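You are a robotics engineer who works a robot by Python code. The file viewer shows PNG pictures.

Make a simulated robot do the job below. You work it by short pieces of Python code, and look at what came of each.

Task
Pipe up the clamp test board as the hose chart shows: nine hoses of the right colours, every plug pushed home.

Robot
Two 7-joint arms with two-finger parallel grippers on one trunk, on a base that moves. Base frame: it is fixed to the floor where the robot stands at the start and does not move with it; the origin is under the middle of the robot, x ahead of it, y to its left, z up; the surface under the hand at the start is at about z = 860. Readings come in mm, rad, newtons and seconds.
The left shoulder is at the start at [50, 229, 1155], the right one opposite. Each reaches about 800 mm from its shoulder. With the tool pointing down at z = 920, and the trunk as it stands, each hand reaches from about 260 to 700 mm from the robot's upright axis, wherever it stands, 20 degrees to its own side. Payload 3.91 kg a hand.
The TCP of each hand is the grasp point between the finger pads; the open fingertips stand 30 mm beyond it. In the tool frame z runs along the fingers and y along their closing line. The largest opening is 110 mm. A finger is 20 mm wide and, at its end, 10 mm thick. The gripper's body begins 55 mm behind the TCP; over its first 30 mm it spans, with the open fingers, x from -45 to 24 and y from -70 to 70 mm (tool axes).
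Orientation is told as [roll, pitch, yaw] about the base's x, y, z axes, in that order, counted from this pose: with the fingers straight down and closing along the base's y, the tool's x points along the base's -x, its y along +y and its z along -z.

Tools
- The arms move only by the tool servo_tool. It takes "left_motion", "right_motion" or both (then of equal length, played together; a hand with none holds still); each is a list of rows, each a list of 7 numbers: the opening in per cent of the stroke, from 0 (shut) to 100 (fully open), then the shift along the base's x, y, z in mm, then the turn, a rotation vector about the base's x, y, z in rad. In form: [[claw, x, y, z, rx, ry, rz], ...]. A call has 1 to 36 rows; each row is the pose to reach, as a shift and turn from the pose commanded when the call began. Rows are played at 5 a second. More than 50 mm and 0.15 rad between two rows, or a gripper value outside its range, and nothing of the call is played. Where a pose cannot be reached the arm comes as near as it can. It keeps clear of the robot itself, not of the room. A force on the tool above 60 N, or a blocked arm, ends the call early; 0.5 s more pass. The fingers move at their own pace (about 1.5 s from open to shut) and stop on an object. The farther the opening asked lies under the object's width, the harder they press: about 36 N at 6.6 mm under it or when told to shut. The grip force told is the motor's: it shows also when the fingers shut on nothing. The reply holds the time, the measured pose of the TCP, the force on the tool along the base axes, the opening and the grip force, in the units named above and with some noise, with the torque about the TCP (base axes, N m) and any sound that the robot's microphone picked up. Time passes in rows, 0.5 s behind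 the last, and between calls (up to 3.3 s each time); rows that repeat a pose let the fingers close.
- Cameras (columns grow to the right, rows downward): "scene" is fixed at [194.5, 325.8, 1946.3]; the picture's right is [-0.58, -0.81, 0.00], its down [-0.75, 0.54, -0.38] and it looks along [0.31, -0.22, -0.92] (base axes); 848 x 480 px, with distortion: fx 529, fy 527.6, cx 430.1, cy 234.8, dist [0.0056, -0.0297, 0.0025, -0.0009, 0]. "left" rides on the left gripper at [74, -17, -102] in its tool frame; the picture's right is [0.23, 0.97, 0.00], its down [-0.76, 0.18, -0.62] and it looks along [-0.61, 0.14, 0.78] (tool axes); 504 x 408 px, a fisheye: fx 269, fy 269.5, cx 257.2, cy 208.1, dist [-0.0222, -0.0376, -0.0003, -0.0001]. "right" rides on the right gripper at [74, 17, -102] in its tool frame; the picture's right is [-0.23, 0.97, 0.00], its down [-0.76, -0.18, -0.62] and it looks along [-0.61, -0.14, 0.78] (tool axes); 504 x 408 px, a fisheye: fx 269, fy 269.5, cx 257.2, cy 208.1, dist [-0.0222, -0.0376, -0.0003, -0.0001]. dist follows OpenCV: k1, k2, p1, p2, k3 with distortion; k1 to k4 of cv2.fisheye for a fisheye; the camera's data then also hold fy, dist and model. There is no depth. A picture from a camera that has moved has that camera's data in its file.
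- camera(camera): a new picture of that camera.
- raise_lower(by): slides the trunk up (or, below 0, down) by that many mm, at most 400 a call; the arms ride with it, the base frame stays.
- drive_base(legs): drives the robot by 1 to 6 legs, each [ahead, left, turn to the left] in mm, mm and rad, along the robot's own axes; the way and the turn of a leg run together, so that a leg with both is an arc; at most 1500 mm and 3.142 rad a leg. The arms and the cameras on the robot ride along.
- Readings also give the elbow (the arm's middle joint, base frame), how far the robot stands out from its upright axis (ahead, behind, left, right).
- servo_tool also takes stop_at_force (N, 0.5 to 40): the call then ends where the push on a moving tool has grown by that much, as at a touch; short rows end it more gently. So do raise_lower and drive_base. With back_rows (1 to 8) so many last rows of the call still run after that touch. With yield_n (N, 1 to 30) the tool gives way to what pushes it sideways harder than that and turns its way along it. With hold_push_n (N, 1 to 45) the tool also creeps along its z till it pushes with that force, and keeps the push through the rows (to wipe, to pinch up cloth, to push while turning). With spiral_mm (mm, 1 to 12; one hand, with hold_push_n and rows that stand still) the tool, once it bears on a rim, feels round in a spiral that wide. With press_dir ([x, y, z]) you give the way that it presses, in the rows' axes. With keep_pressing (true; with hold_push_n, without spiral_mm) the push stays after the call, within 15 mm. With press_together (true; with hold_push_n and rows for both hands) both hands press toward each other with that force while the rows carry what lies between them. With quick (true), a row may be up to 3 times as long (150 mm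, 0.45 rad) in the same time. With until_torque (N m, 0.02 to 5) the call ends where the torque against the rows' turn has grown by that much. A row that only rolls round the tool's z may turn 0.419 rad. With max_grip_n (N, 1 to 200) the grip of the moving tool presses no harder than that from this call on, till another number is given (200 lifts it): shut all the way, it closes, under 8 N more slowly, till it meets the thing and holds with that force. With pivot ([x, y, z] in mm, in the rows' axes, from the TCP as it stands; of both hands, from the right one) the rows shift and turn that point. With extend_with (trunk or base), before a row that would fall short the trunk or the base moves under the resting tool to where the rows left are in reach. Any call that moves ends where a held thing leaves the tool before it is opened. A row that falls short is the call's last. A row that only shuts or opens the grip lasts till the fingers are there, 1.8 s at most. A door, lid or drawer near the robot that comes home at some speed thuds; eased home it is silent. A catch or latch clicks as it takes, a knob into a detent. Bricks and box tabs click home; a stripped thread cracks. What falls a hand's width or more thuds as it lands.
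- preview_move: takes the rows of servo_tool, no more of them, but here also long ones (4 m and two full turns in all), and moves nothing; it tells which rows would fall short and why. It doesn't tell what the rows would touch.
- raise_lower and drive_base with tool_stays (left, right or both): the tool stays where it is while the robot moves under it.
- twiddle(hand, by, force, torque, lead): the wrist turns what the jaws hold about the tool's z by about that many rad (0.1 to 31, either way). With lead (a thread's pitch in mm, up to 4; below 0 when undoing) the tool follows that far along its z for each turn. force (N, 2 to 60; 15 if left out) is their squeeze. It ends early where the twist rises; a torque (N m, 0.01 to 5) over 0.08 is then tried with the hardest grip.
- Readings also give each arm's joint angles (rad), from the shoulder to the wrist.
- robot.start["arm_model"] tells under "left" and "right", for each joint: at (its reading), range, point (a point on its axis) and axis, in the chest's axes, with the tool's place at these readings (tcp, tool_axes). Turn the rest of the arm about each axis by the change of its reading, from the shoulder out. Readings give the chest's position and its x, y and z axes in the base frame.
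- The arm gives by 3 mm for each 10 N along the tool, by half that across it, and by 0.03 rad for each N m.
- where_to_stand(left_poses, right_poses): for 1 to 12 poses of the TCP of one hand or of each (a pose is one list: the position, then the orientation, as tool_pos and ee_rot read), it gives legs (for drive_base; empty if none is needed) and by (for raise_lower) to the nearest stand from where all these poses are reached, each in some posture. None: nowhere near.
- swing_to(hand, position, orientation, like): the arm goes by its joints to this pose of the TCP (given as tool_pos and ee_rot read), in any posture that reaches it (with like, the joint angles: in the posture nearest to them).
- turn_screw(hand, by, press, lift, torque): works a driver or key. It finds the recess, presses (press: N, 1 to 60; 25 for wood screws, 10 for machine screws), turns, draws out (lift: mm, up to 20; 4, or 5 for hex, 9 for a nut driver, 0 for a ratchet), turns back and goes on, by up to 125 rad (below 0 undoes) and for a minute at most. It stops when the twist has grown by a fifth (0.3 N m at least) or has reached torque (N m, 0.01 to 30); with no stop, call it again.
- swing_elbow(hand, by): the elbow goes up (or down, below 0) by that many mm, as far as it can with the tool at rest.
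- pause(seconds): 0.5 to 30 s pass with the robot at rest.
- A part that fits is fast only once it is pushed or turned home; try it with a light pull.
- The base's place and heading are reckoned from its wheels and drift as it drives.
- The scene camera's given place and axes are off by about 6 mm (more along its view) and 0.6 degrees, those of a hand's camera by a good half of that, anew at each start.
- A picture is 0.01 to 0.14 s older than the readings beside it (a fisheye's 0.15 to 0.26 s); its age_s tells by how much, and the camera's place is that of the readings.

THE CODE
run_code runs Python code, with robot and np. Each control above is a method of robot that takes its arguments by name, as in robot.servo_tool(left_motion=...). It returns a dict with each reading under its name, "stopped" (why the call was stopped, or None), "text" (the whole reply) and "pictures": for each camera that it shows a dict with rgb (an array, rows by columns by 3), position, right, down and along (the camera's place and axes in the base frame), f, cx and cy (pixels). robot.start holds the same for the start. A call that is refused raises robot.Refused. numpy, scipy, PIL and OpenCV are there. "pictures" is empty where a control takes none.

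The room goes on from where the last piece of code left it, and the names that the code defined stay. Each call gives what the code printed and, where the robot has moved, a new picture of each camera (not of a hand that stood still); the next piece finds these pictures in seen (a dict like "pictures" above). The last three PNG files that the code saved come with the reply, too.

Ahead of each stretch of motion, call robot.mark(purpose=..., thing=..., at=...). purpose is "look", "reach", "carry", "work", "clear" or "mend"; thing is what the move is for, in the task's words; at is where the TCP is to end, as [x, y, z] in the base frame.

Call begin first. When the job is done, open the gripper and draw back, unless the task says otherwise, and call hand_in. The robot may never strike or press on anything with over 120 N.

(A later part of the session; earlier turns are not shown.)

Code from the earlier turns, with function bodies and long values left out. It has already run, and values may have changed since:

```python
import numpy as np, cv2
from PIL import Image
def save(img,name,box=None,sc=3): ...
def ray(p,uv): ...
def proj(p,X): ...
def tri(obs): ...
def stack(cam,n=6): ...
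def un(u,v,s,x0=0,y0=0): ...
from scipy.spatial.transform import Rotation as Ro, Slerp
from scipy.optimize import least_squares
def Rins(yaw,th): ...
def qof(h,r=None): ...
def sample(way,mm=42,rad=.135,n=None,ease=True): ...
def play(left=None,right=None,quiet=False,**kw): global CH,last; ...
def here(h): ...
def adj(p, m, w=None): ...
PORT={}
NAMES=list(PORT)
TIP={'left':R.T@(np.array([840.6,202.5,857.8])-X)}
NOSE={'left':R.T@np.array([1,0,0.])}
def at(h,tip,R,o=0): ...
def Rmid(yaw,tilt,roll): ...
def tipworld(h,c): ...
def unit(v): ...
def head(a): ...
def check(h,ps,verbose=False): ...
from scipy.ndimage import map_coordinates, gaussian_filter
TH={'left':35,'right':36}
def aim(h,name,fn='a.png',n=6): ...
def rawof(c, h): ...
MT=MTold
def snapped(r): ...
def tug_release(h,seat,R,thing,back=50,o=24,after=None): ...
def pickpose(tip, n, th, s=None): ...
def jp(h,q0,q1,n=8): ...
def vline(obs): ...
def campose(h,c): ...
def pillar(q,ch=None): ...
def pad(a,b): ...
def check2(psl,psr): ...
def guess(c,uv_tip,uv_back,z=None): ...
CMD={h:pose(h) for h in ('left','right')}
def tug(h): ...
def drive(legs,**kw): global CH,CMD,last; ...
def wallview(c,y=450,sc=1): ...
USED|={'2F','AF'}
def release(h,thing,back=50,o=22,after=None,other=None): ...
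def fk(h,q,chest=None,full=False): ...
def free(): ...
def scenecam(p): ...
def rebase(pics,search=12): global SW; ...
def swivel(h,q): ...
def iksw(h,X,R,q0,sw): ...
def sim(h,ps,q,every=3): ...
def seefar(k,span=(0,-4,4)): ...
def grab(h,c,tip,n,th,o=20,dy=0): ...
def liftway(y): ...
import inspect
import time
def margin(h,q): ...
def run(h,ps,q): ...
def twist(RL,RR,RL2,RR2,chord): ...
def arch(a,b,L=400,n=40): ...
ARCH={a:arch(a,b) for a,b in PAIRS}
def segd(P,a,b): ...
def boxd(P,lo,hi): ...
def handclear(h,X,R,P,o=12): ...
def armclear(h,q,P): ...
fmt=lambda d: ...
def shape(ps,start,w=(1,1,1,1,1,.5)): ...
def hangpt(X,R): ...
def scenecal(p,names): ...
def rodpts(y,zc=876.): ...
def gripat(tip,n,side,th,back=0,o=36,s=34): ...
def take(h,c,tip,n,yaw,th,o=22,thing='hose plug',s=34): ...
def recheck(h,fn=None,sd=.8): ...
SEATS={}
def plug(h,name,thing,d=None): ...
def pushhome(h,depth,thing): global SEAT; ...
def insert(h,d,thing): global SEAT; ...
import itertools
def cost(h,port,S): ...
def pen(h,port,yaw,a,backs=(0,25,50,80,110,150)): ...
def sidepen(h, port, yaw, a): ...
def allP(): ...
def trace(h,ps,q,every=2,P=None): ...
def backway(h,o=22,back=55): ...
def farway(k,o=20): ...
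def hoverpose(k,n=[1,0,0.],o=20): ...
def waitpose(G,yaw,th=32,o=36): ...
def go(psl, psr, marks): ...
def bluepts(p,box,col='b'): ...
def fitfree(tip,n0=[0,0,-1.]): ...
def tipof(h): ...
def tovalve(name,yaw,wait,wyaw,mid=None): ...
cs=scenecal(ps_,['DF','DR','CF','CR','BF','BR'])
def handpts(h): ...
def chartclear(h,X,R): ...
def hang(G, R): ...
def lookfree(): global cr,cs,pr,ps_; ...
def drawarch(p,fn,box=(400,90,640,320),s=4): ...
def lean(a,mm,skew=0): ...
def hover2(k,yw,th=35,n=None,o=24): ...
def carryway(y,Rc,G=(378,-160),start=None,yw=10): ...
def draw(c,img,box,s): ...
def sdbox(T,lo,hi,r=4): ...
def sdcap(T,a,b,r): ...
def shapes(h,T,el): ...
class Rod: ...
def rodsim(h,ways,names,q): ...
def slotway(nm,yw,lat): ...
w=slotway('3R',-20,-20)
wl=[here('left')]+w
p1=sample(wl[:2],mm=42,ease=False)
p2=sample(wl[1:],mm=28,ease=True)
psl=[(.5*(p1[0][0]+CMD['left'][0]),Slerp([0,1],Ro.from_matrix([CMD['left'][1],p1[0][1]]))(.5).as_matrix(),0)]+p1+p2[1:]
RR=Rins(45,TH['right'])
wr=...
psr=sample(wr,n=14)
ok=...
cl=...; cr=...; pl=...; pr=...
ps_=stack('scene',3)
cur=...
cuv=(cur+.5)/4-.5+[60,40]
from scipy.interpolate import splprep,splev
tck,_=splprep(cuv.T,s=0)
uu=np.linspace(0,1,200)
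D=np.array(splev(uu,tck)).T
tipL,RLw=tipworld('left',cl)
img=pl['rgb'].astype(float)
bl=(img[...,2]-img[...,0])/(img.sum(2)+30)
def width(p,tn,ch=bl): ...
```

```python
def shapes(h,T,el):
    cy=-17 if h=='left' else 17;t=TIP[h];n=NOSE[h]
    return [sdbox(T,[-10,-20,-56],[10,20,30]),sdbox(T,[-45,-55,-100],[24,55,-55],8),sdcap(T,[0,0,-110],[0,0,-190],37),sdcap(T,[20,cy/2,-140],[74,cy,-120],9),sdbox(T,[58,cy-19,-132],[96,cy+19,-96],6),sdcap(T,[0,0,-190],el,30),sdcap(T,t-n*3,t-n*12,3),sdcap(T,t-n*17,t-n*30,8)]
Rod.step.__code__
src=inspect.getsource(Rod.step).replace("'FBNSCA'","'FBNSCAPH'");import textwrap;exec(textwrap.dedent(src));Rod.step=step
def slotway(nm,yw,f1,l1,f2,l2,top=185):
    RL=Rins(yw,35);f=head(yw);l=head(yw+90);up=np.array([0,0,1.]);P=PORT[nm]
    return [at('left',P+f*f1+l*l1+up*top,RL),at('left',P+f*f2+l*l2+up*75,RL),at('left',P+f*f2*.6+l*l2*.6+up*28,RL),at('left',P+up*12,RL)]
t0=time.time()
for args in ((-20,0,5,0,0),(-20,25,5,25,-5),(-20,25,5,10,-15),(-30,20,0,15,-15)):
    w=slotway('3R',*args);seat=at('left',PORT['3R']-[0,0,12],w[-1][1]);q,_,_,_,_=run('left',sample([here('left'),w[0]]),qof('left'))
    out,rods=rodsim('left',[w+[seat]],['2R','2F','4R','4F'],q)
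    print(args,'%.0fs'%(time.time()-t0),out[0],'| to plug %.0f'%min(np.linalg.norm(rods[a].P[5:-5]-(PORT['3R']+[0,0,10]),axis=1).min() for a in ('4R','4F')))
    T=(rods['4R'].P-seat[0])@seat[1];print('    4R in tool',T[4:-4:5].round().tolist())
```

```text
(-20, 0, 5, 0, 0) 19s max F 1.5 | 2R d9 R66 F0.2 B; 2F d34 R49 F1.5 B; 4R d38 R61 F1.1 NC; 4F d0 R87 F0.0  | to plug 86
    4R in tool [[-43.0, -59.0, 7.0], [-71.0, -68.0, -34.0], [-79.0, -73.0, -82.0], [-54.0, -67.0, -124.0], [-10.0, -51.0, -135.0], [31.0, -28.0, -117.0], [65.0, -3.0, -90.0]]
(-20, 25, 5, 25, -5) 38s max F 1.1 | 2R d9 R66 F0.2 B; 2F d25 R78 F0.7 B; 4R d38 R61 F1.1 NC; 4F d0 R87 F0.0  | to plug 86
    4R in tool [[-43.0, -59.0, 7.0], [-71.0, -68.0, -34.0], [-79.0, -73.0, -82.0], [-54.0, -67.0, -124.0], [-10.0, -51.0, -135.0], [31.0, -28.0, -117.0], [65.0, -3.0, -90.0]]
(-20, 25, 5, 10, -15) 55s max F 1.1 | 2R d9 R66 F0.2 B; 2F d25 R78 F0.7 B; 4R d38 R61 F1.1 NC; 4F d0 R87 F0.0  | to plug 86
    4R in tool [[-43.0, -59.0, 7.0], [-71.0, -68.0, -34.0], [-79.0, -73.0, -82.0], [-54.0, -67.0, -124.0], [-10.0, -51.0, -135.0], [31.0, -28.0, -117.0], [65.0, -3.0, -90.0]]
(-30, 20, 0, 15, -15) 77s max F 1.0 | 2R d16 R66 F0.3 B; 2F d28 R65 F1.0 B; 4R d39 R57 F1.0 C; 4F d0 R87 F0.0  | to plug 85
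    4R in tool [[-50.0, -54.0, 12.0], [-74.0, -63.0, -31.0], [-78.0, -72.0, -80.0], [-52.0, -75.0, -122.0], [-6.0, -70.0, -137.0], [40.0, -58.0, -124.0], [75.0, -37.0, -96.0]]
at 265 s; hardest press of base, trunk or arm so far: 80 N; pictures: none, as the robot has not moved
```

```python
TIP['right']=np.array([16.9,0.,51.6]);ok=plug('right','DF','blue hose');print('DF',ok)
RL=CMD['left'][1];w=[here('left'),at('left',PORT['3R']+[0,-3,90],RL),at('left',PORT['3R']+head(-20)*10+[0,2,170],RL)]
psl=sample(w,mm=30)
if ok and check('left',psl):
    robot.mark(purpose='mend',thing='blue hose',at=list(map(float,psl[-1][0])))
    r=play(psl+[psl[-1]])
```

```text
cal ['CF', 'DR', 'DF'] [ 0.75 -0.56  1.    0.71 -0.49 -0.3 ] rms px 0.12
port-tip [ -0.67  -0.77 -10.61] score 0.89 model [ -0.54  -0.77 -10.61] nose [-0.001, -0.0, -1.0] cam-CMD [-0.48  1.12 -2.19]
depth 5.2 [1.5 1.8 3.8] None
t 267.5 stopped: None
right [ 407.7 -214.5  933.8] F [-1.7, -3.6, 25.2] T [-0.02, -0.06, 0.01] w 11.8 g 36.1 q [ 1.77  0.29 -1.89  2.22 -2.11  0.92 -2.05] el [ 332. -571. 1187.]
  >> right joints allow a turn about the tool's z of: [6.109, -2.269]
  >> heard: snap
  >> hardest press of base, trunk or arm so far: 80 N
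  >> stops so far: 1
depth 13.2 snap True
t 268.4 stopped: None
right [ 408.5 -214.7  934.5] F [3.0, 3.1, -6.7] T [0.06, -0.05, 0.01] w 11.8 g 36.7 q [ 1.78  0.29 -1.89  2.21 -2.08  0.92 -2.06] el [ 333. -568. 1190.]
  >> right joints allow a turn about the tool's z of: [6.109, -2.269]
  >> hardest press of base, trunk or arm so far: 80 N
  >> stops so far: 1
pull -6.7 N
DF True
left 7 rows; err 0.0 pillar 238 elbow z min 1177 end q [ 2.1   0.99 -1.7   1.99  1.48 -1.38  0.94] el [ 407.  215. 1226.] | every row is in reach
t 270.2 stopped: None
left [ 612.1  -98.2 1131. ] F [0.2, -0.6, -0.6] T [0.02, 0.0, 0.0] w 12.2 g 36.2 q [ 2.1   0.99 -1.68  1.98  1.49 -1.39  0.93] el [ 407.  213. 1226.]
  >> left joints allow a turn about the tool's z of: [3.84, -2.094]
  >> hardest press of base, trunk or arm so far: 80 N
  >> stops so far: 1
at 270 s; hardest press of base, trunk or arm so far: 80 N; pictures: scene, right, left, b.png
```

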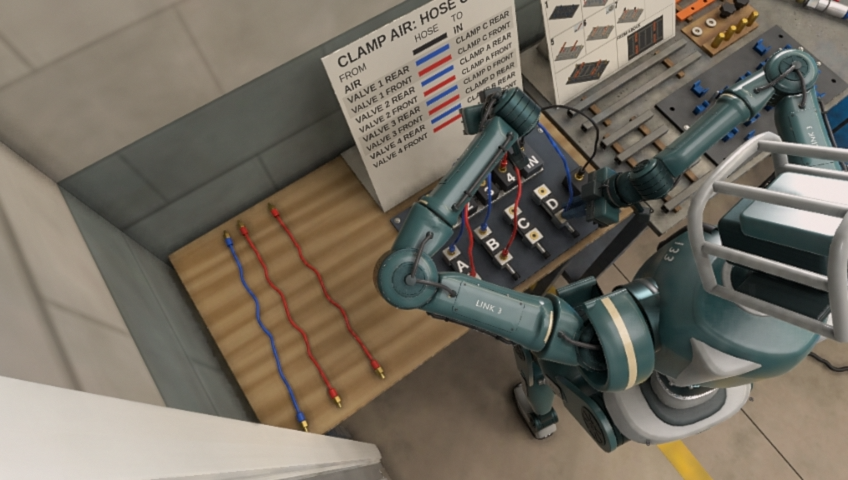

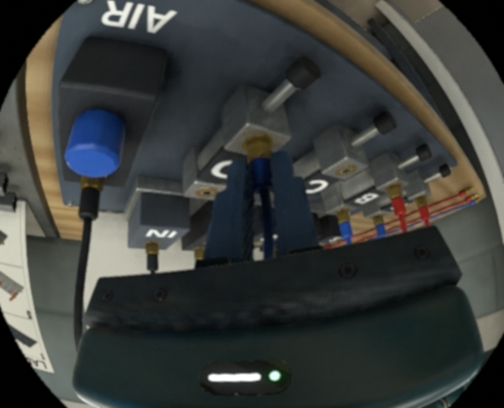

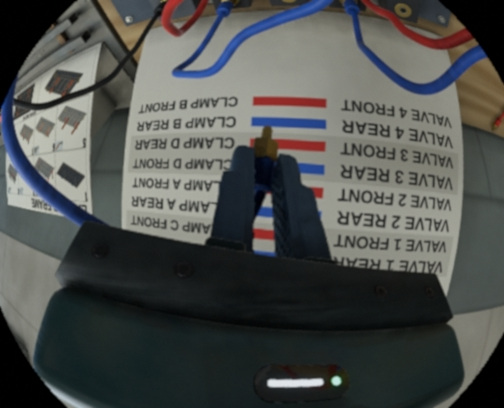

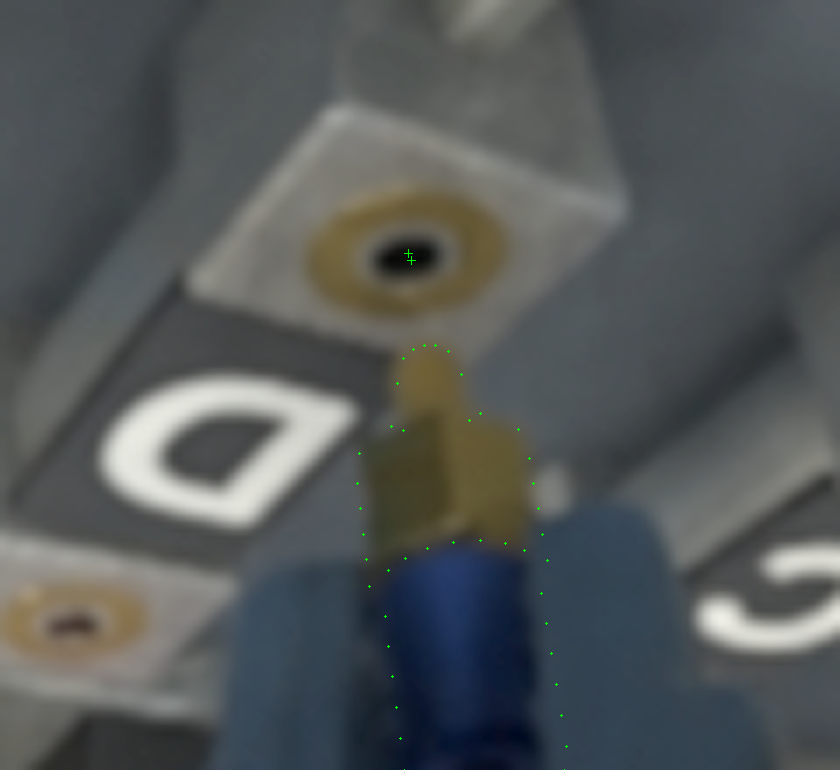

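```python
pl=stack('left',4);cl=adj(pl,MT['left']);ps_=stack('scene',4)
keep=set(USED)
im=draw(cl,pl['rgb'],(60,0,504,180),4)
for P_,col in ((PORT['3R'],(255,255,0)),(PORT['3R']+[0,0,50],(255,255,0)),(PORT['3R']+[0,0,100],(255,255,0))):
    u,v=(proj(cl,P_)-[60,0]+.5)*4-.5;cv2.circle(im,(int(u),int(v)),5,col,1)
Image.fromarray(im).save('a.png');Image.fromarray(draw(cs,ps_['rgb'],(430,120,600,290),6)).save('b.png');print(cl['position'])
```

```text
[ 496.09  -78.34 1173.33]
at 270 s; hardest press of base, trunk or arm so far: 80 N; pictures: a.png, b.png
```

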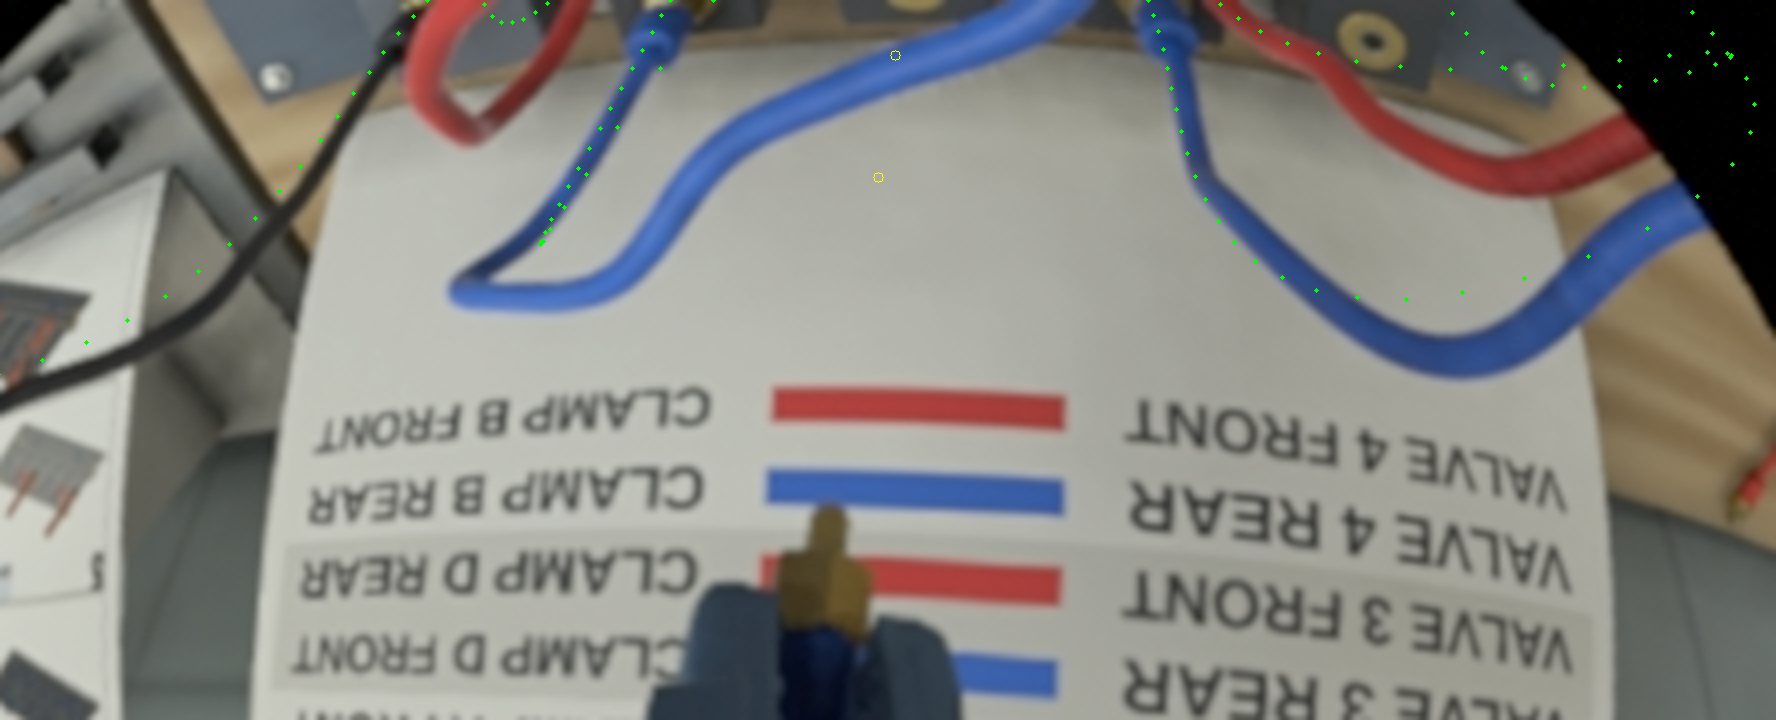

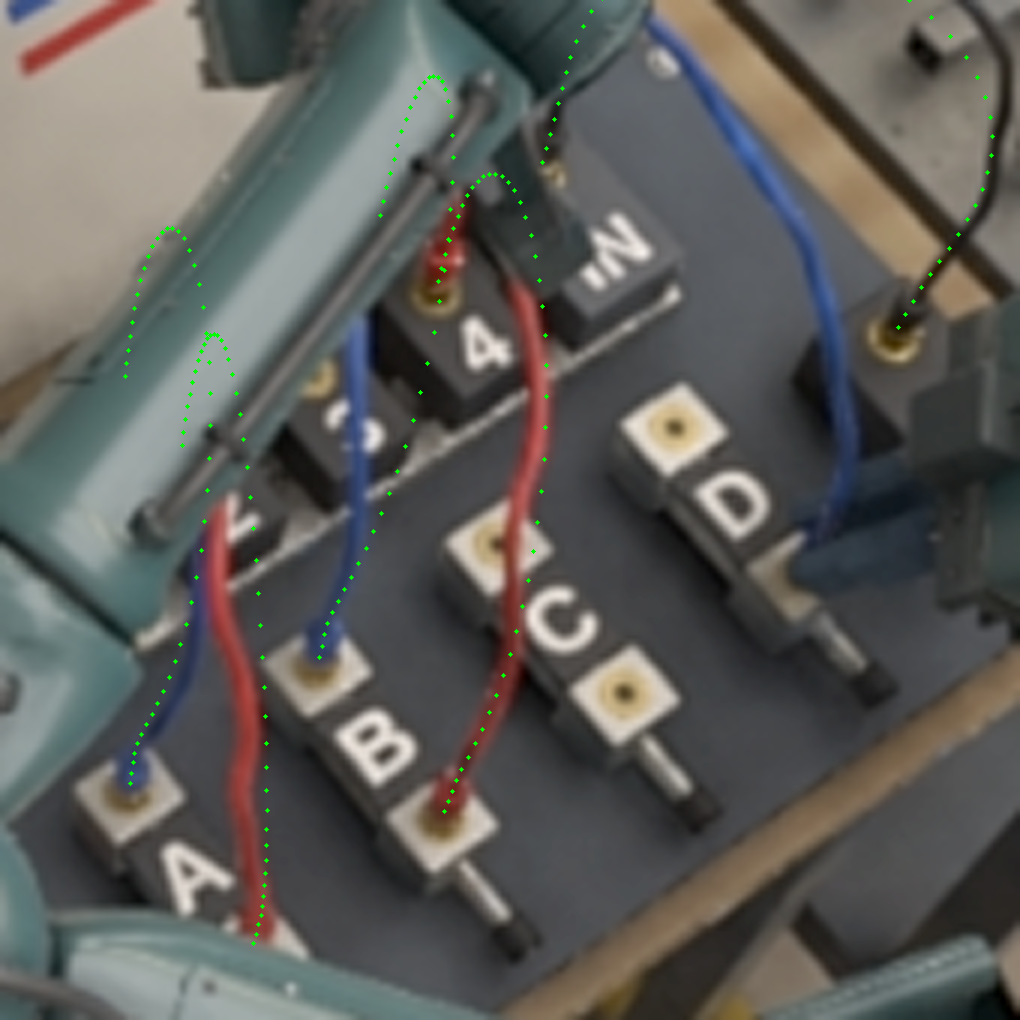

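```python
f=head(-20);l=head(70);up=np.array([0,0,1.]);P3=PORT['3R']
w=[here('left'),at('left',P3+f*28+l*4+up*140,RL),at('left',P3+f*24+up*75,RL),at('left',P3+f*9+l*1+up*30,RL),at('left',P3+[.6,2.3,12],RL)]
psl=sample(w,mm=24);print(min(chartclear('left',X,R) for X,R,o in psl))
if check('left',psl):
    robot.mark(purpose='carry',thing='blue hose',at=list(map(float,psl[-1][0])))
    r=play(psl+[psl[-1]]);dl,pl,cl=aim('left','3R','a.png')
```

```text
62.606346071482605
left 9 rows; err 0.0 pillar 237 elbow z min 1168 end q [ 1.81  1.07 -1.87  2.16  1.07 -1.14  1.15] el [ 412.  227. 1168.] | every row is in reach
t 272.3 stopped: None
left [602.5 -95.9 971.7] F [-0.1, -0.4, 0.9] T [-0.01, 0.03, -0.01] w 12.2 g 36.1 q [ 1.81  1.06 -1.87  2.15  1.07 -1.13  1.15] el [ 413.  226. 1171.]
  >> left joints allow a turn about the tool's z of: [4.363, -1.92]
  >> hardest press of base, trunk or arm so far: 80 N
  >> stops so far: 1
cal ['1R', '1F', '3R', '3F'] [ 0.61 -1.7  -0.01  0.51 -0.89 -4.12] rms px 0.11
port-tip [ -0.11   1.42 -11.49] score 0.97 model [ -0.11   1.42 -11.49] nose [-0.01, -0.004, -1.0] cam-CMD [-0.54 -1.32 -0.45]
at 272 s; hardest press of base, trunk or arm so far: 80 N; pictures: scene, left, a.png
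```

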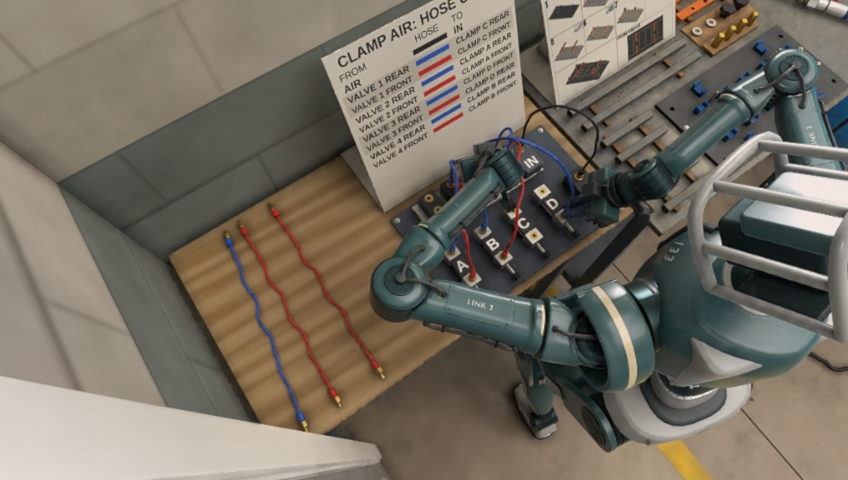

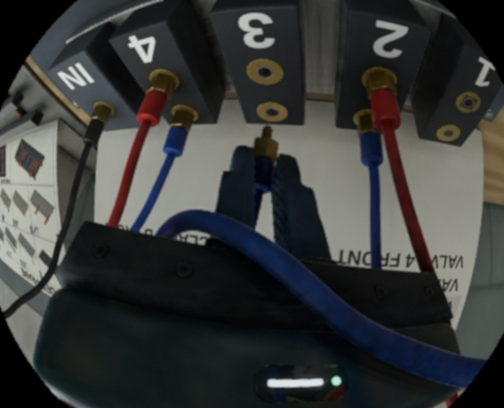

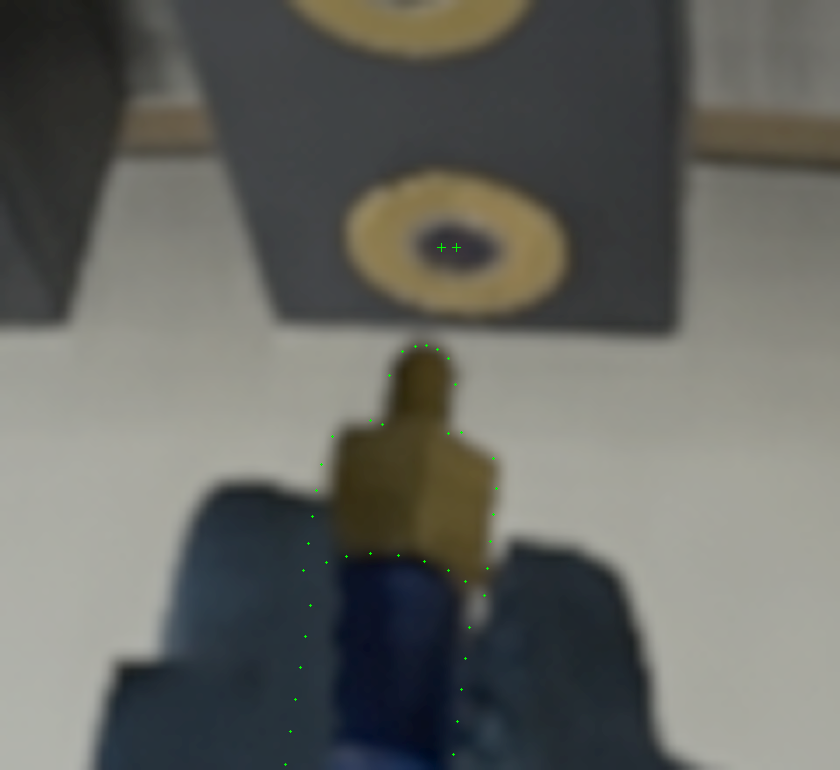

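```python
ok=plug('left','3R','blue hose',dl);print('3R',ok)
```

```text
depth 2.9 [0.  0.5 5.1] None
t 275.0 stopped: None
left [600.8 -94.  950. ] F [-4.5, 4.2, 20.6] T [0.06, -0.18, 0.06] w 12.2 g 36.2 q [ 1.8   1.06 -1.93  2.16  0.98 -1.08  1.2 ] el [ 412.  225. 1162.]
  >> left joints allow a turn about the tool's z of: [4.363, -1.92]
  >> heard: snap
  >> hardest press of base, trunk or arm so far: 80 N
  >> stops so far: 1
depth 10.2 snap True
t 275.9 stopped: None
left [601.7 -95.4 950. ] F [2.6, -3.5, -10.4] T [-0.11, 0.07, -0.03] w 12.2 g 36.1 q [ 1.8   1.06 -1.92  2.15  1.03 -1.09  1.18] el [ 412.  226. 1163.]
  >> left joints allow a turn about the tool's z of: [4.363, -1.92]
  >> hardest press of base, trunk or arm so far: 80 N
  >> stops so far: 1
pull -10.4 N
3R True
at 276 s; hardest press of base, trunk or arm so far: 80 N; pictures: scene, left
```

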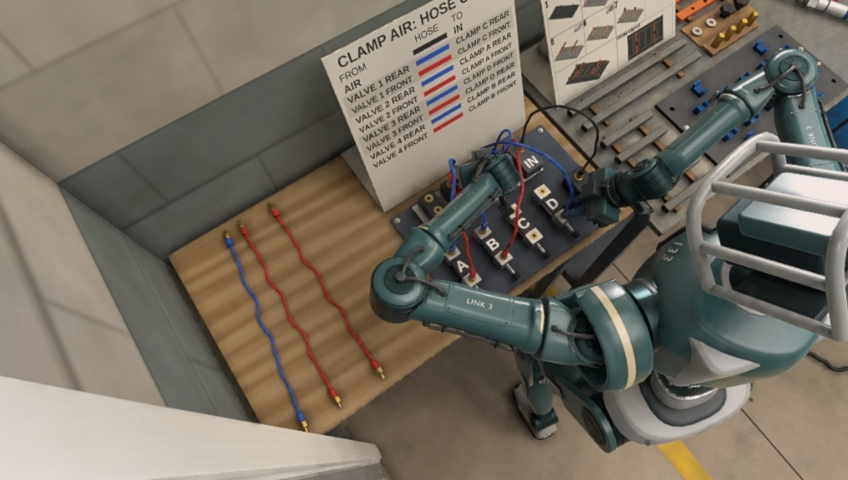

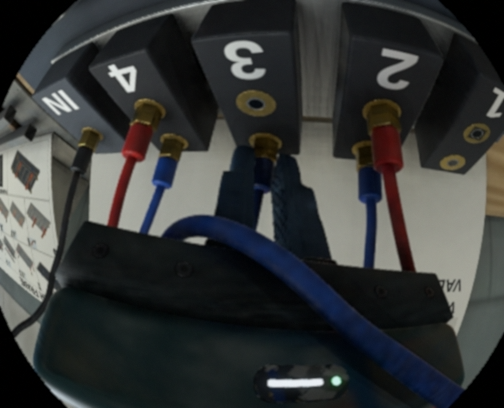

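```python
G0=np.array([372,-80,860.])
seat,R=SEATS['left'];wl=backway('left',back=80)+[(seat-R[:,2]*100+[0,6,75],R,22),(np.array([540,-55,1175.]),Rmid(-20,39,-8),22)]
psl=[wl[0]]*2+sample(wl,mm=34)
wr=backway('right',back=60)+[(np.array([350,-205,985.]),Rins(48,32),30),waitpose(G0,50,o=40)]
psr=[wr[0]]*2+sample(wr,mm=28);trace('right',psr,qof('right'),2)
if check('left',psl)&check('right',psr)&check2(psl,psr):
    robot.mark(purpose='clear',thing='blue hose',at=list(map(float,psl[-1][0])));r=play(psl,psr)
```

```text
0 [ 409. -216.  936.] [ 1.79  0.3  -1.88  2.22 -2.06  0.92 -2.06] e0 m0.29 dq0.01 el [ 331. -573. 1190.] fing -9
  2 [ 407. -224.  949.] [ 1.82  0.34 -1.86  2.25 -2.02  0.92 -2.09] e0 m0.27 dq0.05 el [ 323. -582. 1199.] fing -4
  4 [ 383. -237.  987.] [ 1.91  0.41 -1.79  2.35 -1.89  0.95 -2.11] e0 m0.17 dq0.06 el [ 303. -600. 1225.] fing 23
  6 [ 348. -202.  985.] [ 1.91  0.27 -1.75  2.39 -1.94  1.   -1.96] e0 m0.12 dq0.08 el [ 325. -562. 1229.] fing 40
  8 [ 333. -158.  965.] [ 1.86  0.08 -1.76  2.33 -2.03  1.05 -1.83] e0 m0.18 dq0.09 el [ 351. -508. 1216.] body 53
  10 [ 331. -129.  945.] [ 1.81 -0.03 -1.79  2.26 -2.1   1.06 -1.78] e0 m0.25 dq0.03 el [ 363. -475. 1201.] body 59
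left 11 rows; err 0.0 pillar 191 elbow z min 1163 end q [ 2.27  1.18 -1.61  2.21  1.6  -1.51  0.83] el [ 361.  260. 1218.] | every row is in reach
right 11 rows; err 0.0 pillar 1000000000 elbow z min 1190 end q [ 1.81 -0.03 -1.79  2.26 -2.1   1.06 -1.78] el [ 363. -475. 1201.] | every row is in reach
11 every row is in reach
t 278.6 stopped: None
left [ 540.4  -54.9 1176.5] F [0.6, 0.2, 0.1] T [-0.02, 0.02, 0.02] w 22.0 g 0.0 q [ 2.22  1.19 -1.56  2.2   1.59 -1.52  0.82] el [ 362.  258. 1215.]
right [ 327.9 -129.9  943.1] F [0.1, -1.4, 0.5] T [0.02, -0.03, 0.0] w 40.2 g 0.1 q [ 1.8  -0.04 -1.8   2.26 -2.13  1.06 -1.77] el [ 364. -475. 1202.]
  >> left joints allow a turn about the tool's z of: [3.84, -2.094]
  >> right joints allow a turn about the tool's z of: [0.0, -2.094]
  >> hardest press of base, trunk or arm so far: 80 N
  >> stops so far: 1
at 279 s; hardest press of base, trunk or arm so far: 80 N; pictures: scene, right, left
```

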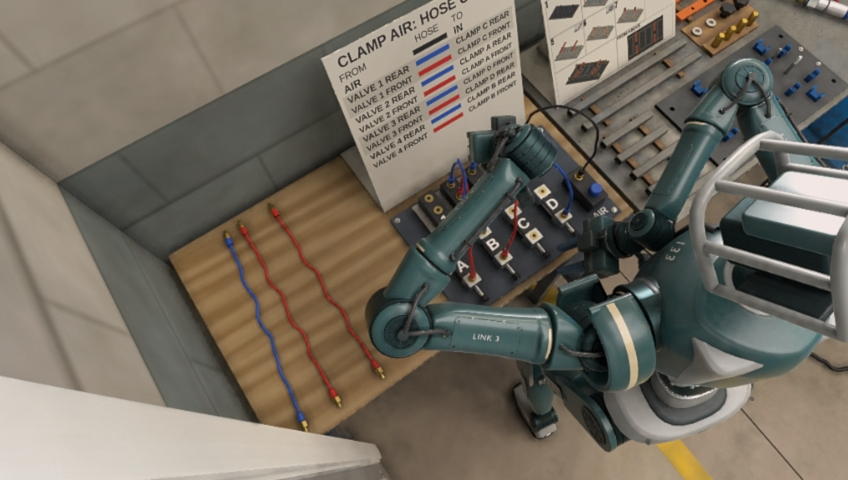

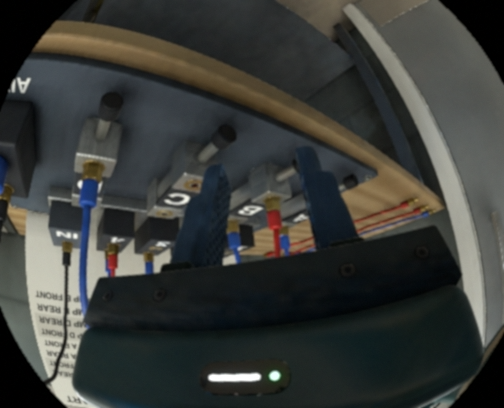

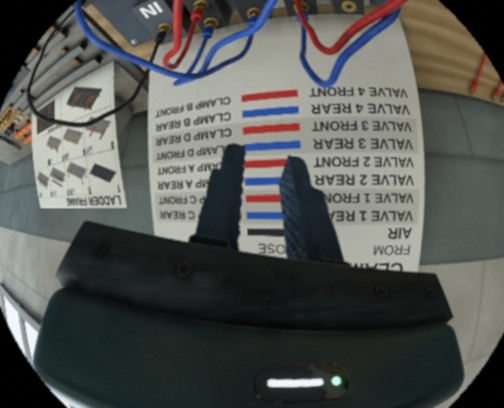

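```python
plA=stack('left',4);clA=adj(plA,MT['left'])
hv,pk=hover2(6,9,o=25)
wl=[here('left'),(np.array([585,130,1180.]),Rmid(-8,48,-60),24),(np.array([680,270,1075.]),Rmid(6,54,-130),25),hv]
psl=sample(wl,mm=47);psl=psl+[psl[-1]]
if check('left',psl+[pk]):
    robot.mark(purpose='reach',thing='red hose',at=list(map(float,pk[0])));r=play(psl)
    c,t,n=seefar(6);psA=stack('scene',5)
    Image.fromarray(draw(cs,psA['rgb'],(420,95,620,300),6)).save('a.png');Image.fromarray(draw(clA,plA['rgb'],(60,0,420,140),5)).save('c.png')
```

```text
left 24 rows; err 0.0 pillar 124 elbow z min 1118 end q [ 1.51  1.25 -2.07  1.04  1.08 -0.18 -2.28] el [ 371.  265. 1121.] | every row is in reach
t 283.7 stopped: None
left [784.1 311.  917.6] F [0.6, 0.5, -1.0] T [-0.01, 0.0, 0.0] w 24.2 g 0.0 q [ 1.61  1.34 -2.03  1.16  1.1  -0.29 -2.38] el [ 350.  281. 1134.]
  >> left joints allow a turn about the tool's z of: [0.873, -5.585]
  >> hardest press of base, trunk or arm so far: 80 N
  >> stops so far: 1
plug [841.74 311.6  858.  ] [1.0, -0.008, 0.0] score 58 vs [-0.83 -0.33  0.  ]
at 284 s; hardest press of base, trunk or arm so far: 80 N; pictures: scene, left, b.png, a.png, c.png
```

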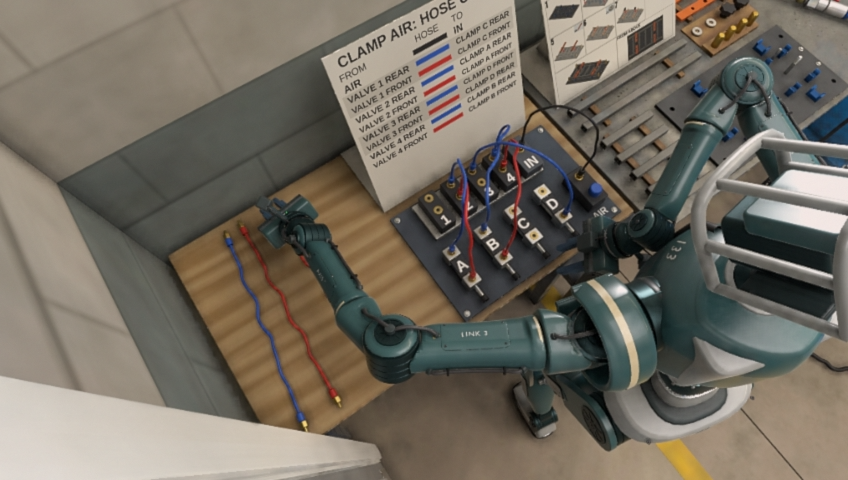

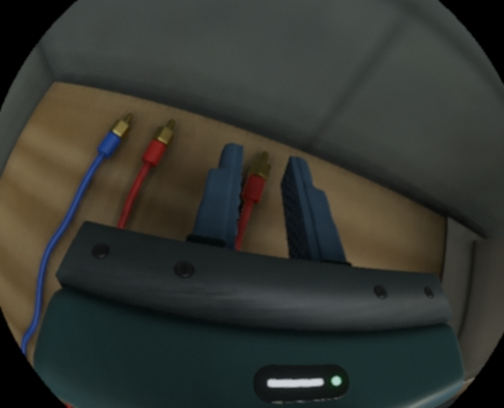

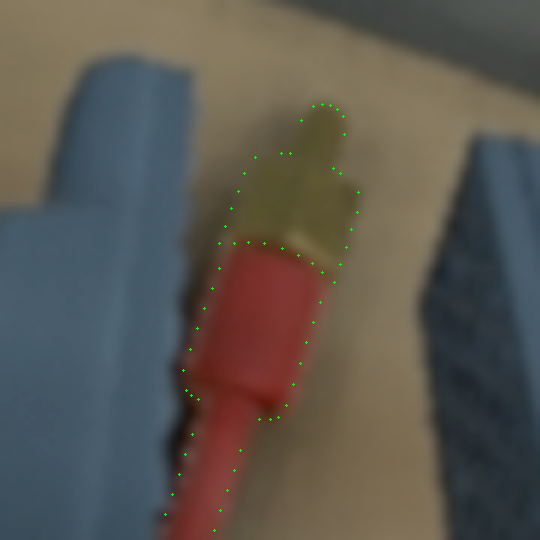

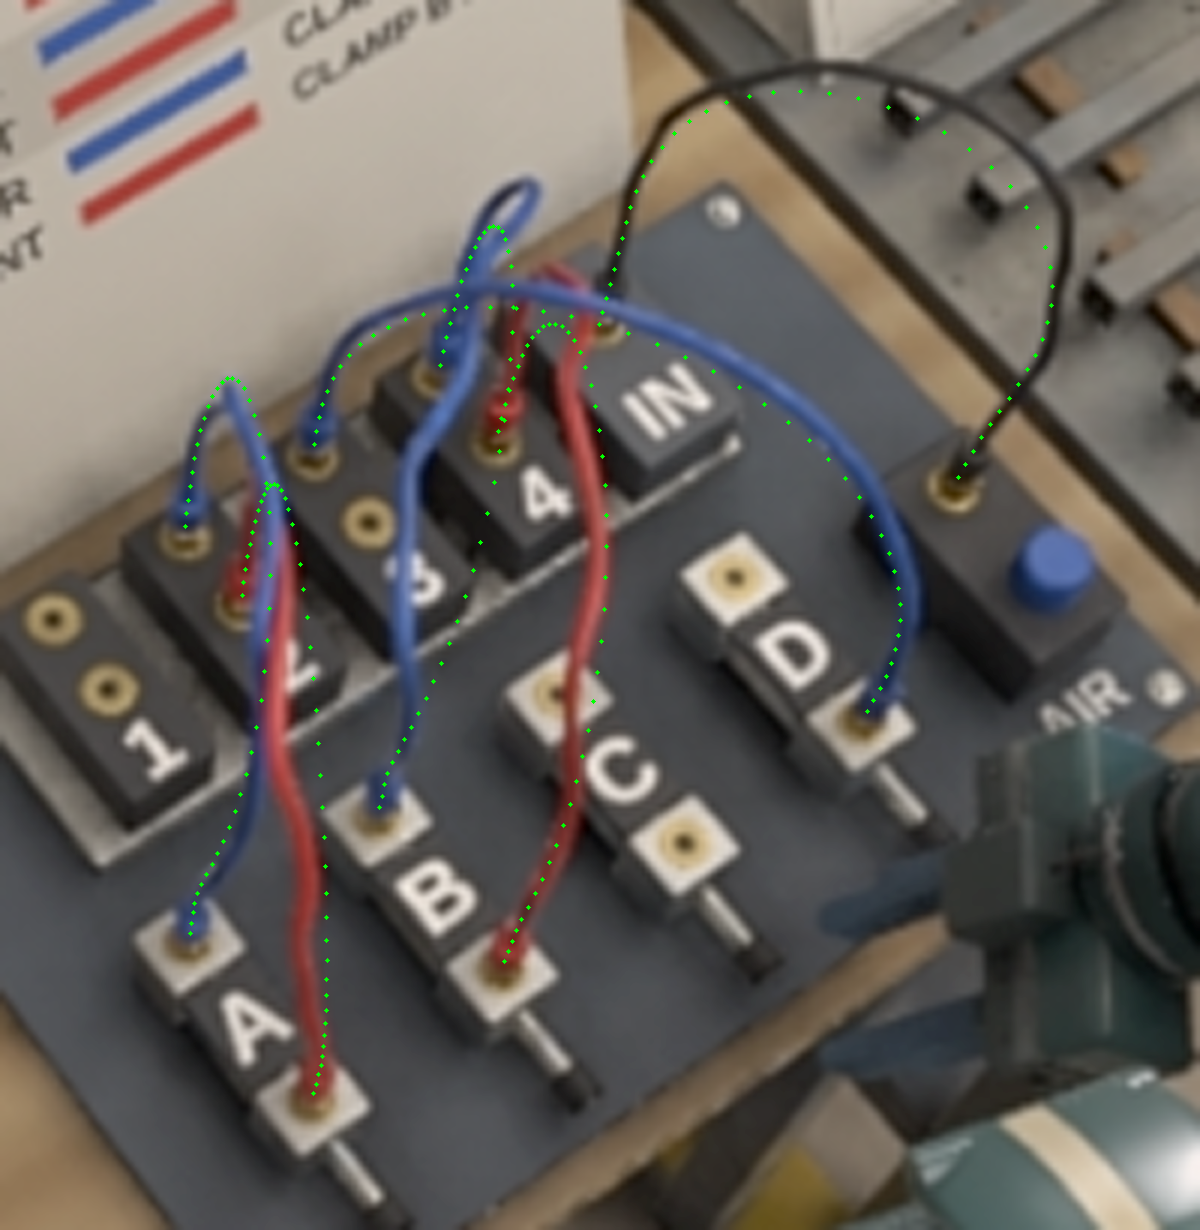

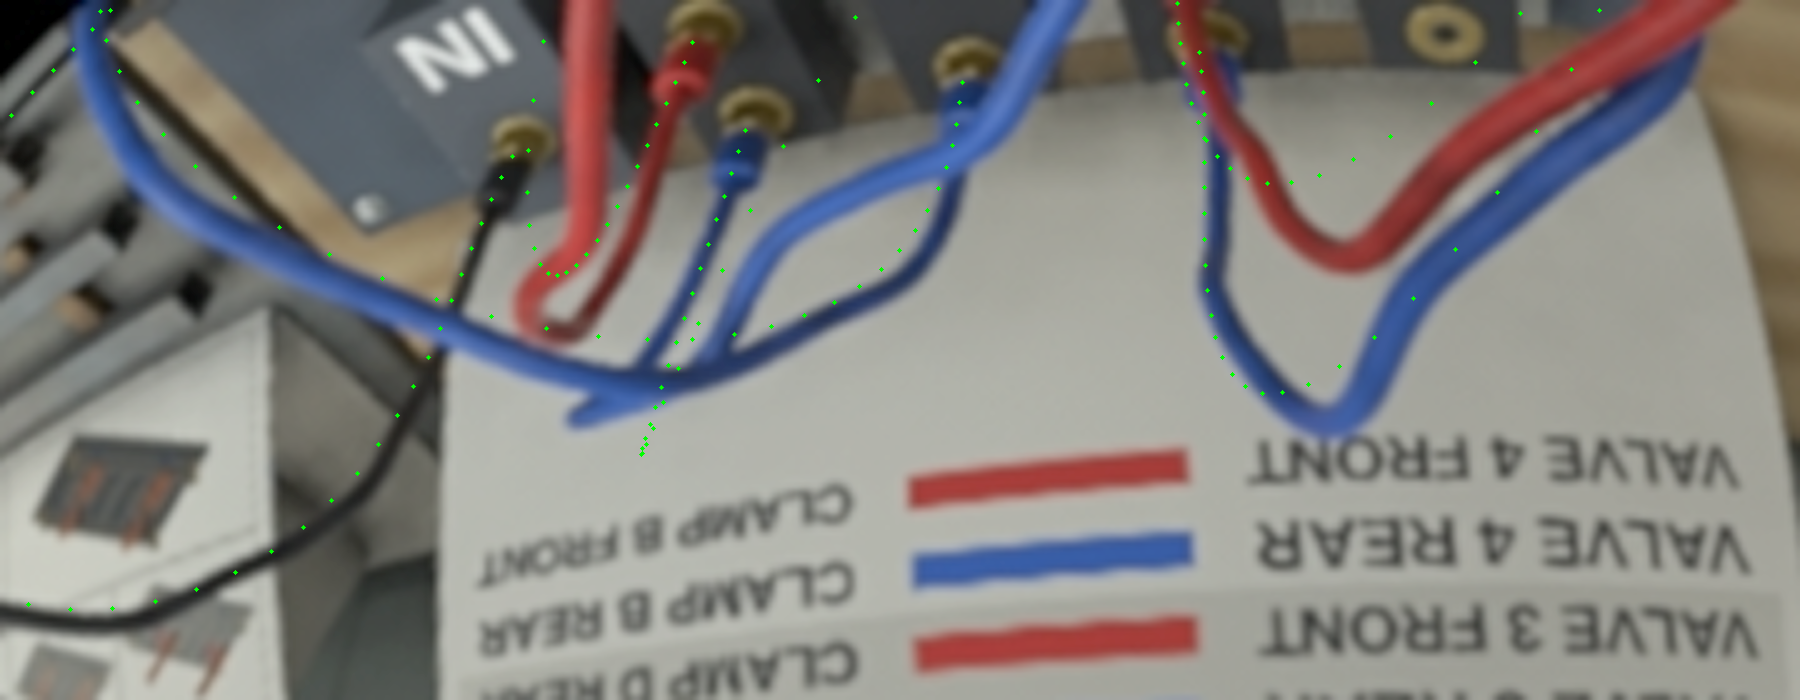

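```python
def fitarch(a,views):
    P0=ARCH[a].copy();K=np.linspace(0,1,11);s=np.r_[0,0,np.linspace(0,1,len(P0)-4),1,1]
    from scipy.interpolate import CubicSpline
    def curve(x): return P0+CubicSpline(K,np.r_[[[0,0,0]],x.reshape(-1,3),[[0,0,0]]],bc_type='clamped')(s)
    def f(x):
        P=curve(x);r=[]
        for c,pts,sg in views:
            uv=proj(c,P);uv=np.nan_to_num(uv,nan=1e4);A,B=uv[:-1],uv[1:]
            for p in pts:
                t=np.clip(((p-A)*(B-A)).sum(1)/(((B-A)**2).sum(1)+1e-9),0,1);r.append(np.linalg.norm(A+t[:,None]*(B-A)-p,axis=1).min()/sg)
        l=np.linalg.norm(np.diff(P[2:-2],axis=0),axis=1);X=np.r_[[[0,0,0]],x.reshape(-1,3),[[0,0,0]]]
        return np.r_[r,(l-10)/.5,x/40,np.diff(X,2,axis=0).ravel()/12]
    o=least_squares(f,np.zeros(27));P=curve(o.x);print(a,'cost %.1f'%o.cost,P[6:-6:4].round().tolist());return P
S6=lambda L:(np.array(L,float)+.5)/6-.5+[420,95];L5=lambda L:(np.array(L,float)+.5)/5-.5+[60,0]
obs={'4R':([(462,280),(485,215),(522,183),(537,195),(510,230),(480,270),(465,330),(462,380),(412,460),(402,560),(405,660),(412,730)],[(690,290),(640,375),(575,420),(650,400),(715,350),(770,245),(860,185),(980,145),(1060,0)]),
'3R':([(345,345),(420,300),(520,290),(640,320),(760,385),(860,470),(910,580),(890,690)],[(955,170),(920,270),(830,315),(700,375),(600,380),(450,330),(300,270),(170,195),(90,70),(95,0)]),
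'4F':([(515,320),(545,268),(585,295),(568,375),(592,480),(600,560),(575,690),(570,820)],[(640,220),(580,325),(530,320),(535,285),(585,240),(590,100),(590,0)]),
'2R':([(200,420),(228,382),(262,460),(272,540),(258,680),(250,800)],[(1215,150),(1213,290),(1270,385),(1335,422),(1400,300),(1500,210),(1670,90),(1690,50)]),
'2F':([(250,500),(280,540),(275,730),(312,860),(302,950)],[(1185,0),(1230,120),(1300,230),(1350,258),(1460,145),(1600,60),(1720,0)])}
for a,(s_,l_) in obs.items(): ARCH[a]=fitarch(a,[(cs,S6(s_),.7),(clA,L5(l_),1.5)])
def topview(fn,extra=(),names=None):
    im=np.full((1000,1000,3),255,np.uint8);T=lambda p:(int(500-(p[1]+110)*2.4),int(500-(p[0]-510)*2.4))
    for nme in NAMES: cv2.circle(im,T(PORT[nme]),14,(200,160,0),2);cv2.putText(im,nme,tuple(np.array(T(PORT[nme]))+[16,5]),0,.6,(0,0,0),1)
    for a in (names or ARCH):
        if names or a in USED:
            P=ARCH[a];col=(0,0,0) if a=='IN' else (0,0,255) if a[1]=='R' else (255,0,0)
            for i in range(len(P)-1): cv2.line(im,T(P[i]),T(P[i+1]),col,int(2+(P[i,2]-900)/30))
            for i in range(10,len(P)-8,5): cv2.putText(im,'%d'%(P[i,2]-1000),tuple(np.array(T(P[i]))+[8,-5]),0,.45,col,1)
    for h,X,R in extra:
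        cy=-17 if h=='left' else 17
        for lo,hi in (([-10,-18,-55],[10,18,30]),([-45,-55,-100],[24,55,-55]),([58,cy-19,-132],[96,cy+19,-96]),([-35,-35,-200],[35,35,-100])):
            pts=np.array([T(X+R@np.array(p)) for p in itertools.product(*zip(lo,hi))]);cv2.polylines(im,[cv2.convexHull(pts)],True,(0,170,0),1)
    Image.fromarray(im).save(fn)
topview('a.png',[('left',*at('left',PORT['3F']-[0,0,12],Rins(-30,35))[:2]),('right',*at('right',PORT['DR']-[0,0,12],Rins(48,32))[:2])])
```

```text
4R cost 19.2 [[627.0, -174.0, 975.0], [622.0, -184.0, 1012.0], [600.0, -170.0, 1040.0], [585.0, -133.0, 1046.0], [557.0, -104.0, 1046.0], [541.0, -68.0, 1051.0], [513.0, -46.0, 1036.0], [495.0, -39.0, 1002.0], [489.0, -40.0, 962.0]]
3R cost 8.8 [[617.0, -102.0, 979.0], [604.0, -112.0, 1016.0], [584.0, -127.0, 1048.0], [553.0, -143.0, 1067.0], [518.0, -162.0, 1070.0], [483.0, -181.0, 1060.0], [457.0, -196.0, 1034.0], [438.0, -207.0, 1000.0], [424.0, -210.0, 962.0]]
4F cost 9.3 [[591.0, -165.0, 977.0], [588.0, -167.0, 1017.0], [563.0, -160.0, 1046.0], [539.0, -132.0, 1061.0], [507.0, -109.0, 1066.0], [473.0, -92.0, 1055.0], [451.0, -69.0, 1030.0], [431.0, -58.0, 998.0], [421.0, -46.0, 961.0]]
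2R cost 19.4 [[618.0, -42.0, 979.0], [611.0, -43.0, 1019.0], [598.0, -36.0, 1057.0], [573.0, -22.0, 1085.0], [536.0, -7.0, 1090.0], [511.0, 23.0, 1079.0], [491.0, 28.0, 1044.0], [489.0, 34.0, 1004.0], [491.0, 41.0, 963.0]]
2F cost 12.6 [[580.0, -38.0, 979.0], [577.0, -33.0, 1019.0], [568.0, -21.0, 1056.0], [535.0, -9.0, 1076.0], [507.0, 19.0, 1083.0], [474.0, 37.0, 1071.0], [450.0, 40.0, 1039.0], [440.0, 47.0, 1000.0], [429.0, 48.0, 962.0]]
at 284 s; hardest press of base, trunk or arm so far: 80 N; pictures: a.png
```

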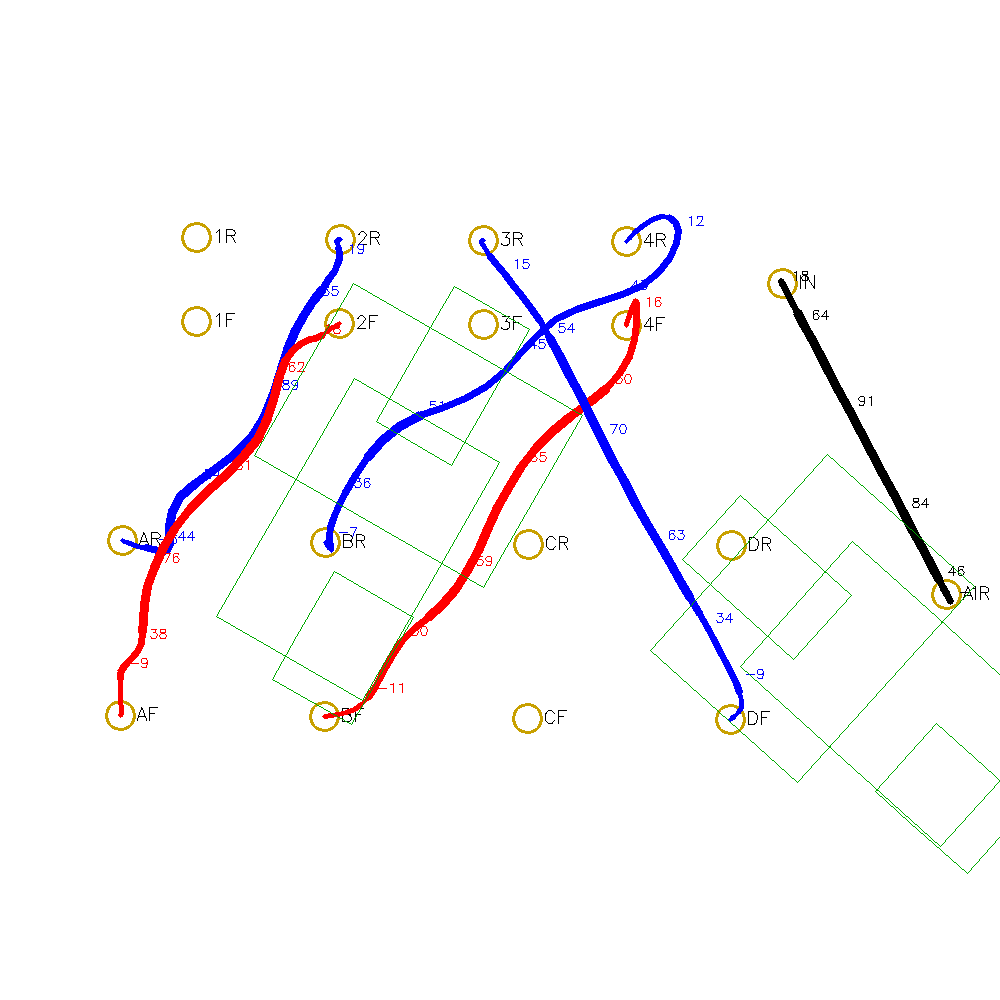

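```python
c,t,n=seefar(6);n2=head(8);tv=t-32*n+32*n2
robot.mark(purpose='reach',thing='red hose',at=list(map(float,pickpose(tv,n2,35)[0])))
pic=grab('left',c,tv,n2,35,25);print(TIP['left'])
def carryway(y,Rc,G=(380,-86),start=None,yw=6,R1=None):
    R1=Rmid(-45,54,-83) if R1 is None else R1;s=start or here('left');up=(s[0]+[-8,0,35],s[1],0);ym=min(y,345)
    return [s,up,at('left',[778,ym-5+(y-ym)*.7,1010],Rmid(yw,56,-155)),at('left',[680,ym-25,1150],Rmid(yw-14,56,-125)),hang([445,ym-80,895],Rmid(-28,55,-98)),hang([376,138,918],R1),hang([345,55,918],R1),hang([350,-35,918],Rc),hang([G[0]-3,G[1],900],Rc),hang([G[0],G[1],851],Rc)]
for yc in (-35,-45):
    Rc=Rmid(yc,50,-75);w=carryway(312,Rc);psl=shape(sample(w,mm=47,rad=.14,ease=False),w[0])
    print(yc,run('left',psl,qof('left')),twist(Rc,Rins(50,32),Rins(-33,35),Rins(32,32),48))
for X,R,o in psl[10:]: print(hangpt(X,R).round(),end=' ')
```

```text
plug [841.73 311.59 858.  ] [1.0, -0.008, 0.0] score 58 vs [-0.84 -0.34  0.  ]
move [  8.59  -0.27 -42.07] turn [ 0.12  0.35 -1.31]
None [791.5, 311.4, 877.6] [0.7, -0.2, -1.0]
t 286.8 stopped: None
left [791.8 311.1 878. ] F [0.3, 0.1, 0.4] T [0.0, 0.0, 0.01] w 12.0 g 36.3 q [ 1.48  1.25 -2.05  1.03  1.15 -0.16 -2.38] el [ 370.  264. 1120.]
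  >> left joints allow a turn about the tool's z of: [1.571, -5.76]
  >> hardest press of base, trunk or arm so far: 80 N
  >> stops so far: 1
corner z 852.3
in hand [13.49 -0.28 52.82] angle 35.0 ny 0.018 shift [ 0.94 -0.28  0.6 ] score 31.8
[13.49 -0.1  52.82]
-35 (array([ 2.2 ,  1.4 , -1.22,  2.29,  1.8 , -1.5 , -0.64]), np.float64(0.002257862920341668), np.float64(0.19602815519390226), np.int64(6), np.float64(0.18168731998471865)) -30.26516939298079
-45 (array([ 2.16,  1.38, -1.24,  2.23,  1.87, -1.4 , -0.82]), np.float64(0.002231767011970021), np.float64(0.19840815486525054), np.int64(6), np.float64(0.16708733852034818)) -40.26516939298078
[513. 221. 807.] [483. 219. 842.] [454. 210. 871.] [427. 195. 892.] [402. 172. 906.] [382. 139. 914.] [367.  98. 917.] [359.  55. 917.] [358.  11. 914.] [360. -25. 902.] [366. -53. 890.] [372. -73. 877.] [377. -83. 865.] [380. -86. 855.] [380. -86. 851.]
at 287 s; hardest press of base, trunk or arm so far: 80 N; pictures: scene, left, b.png, a.png
```

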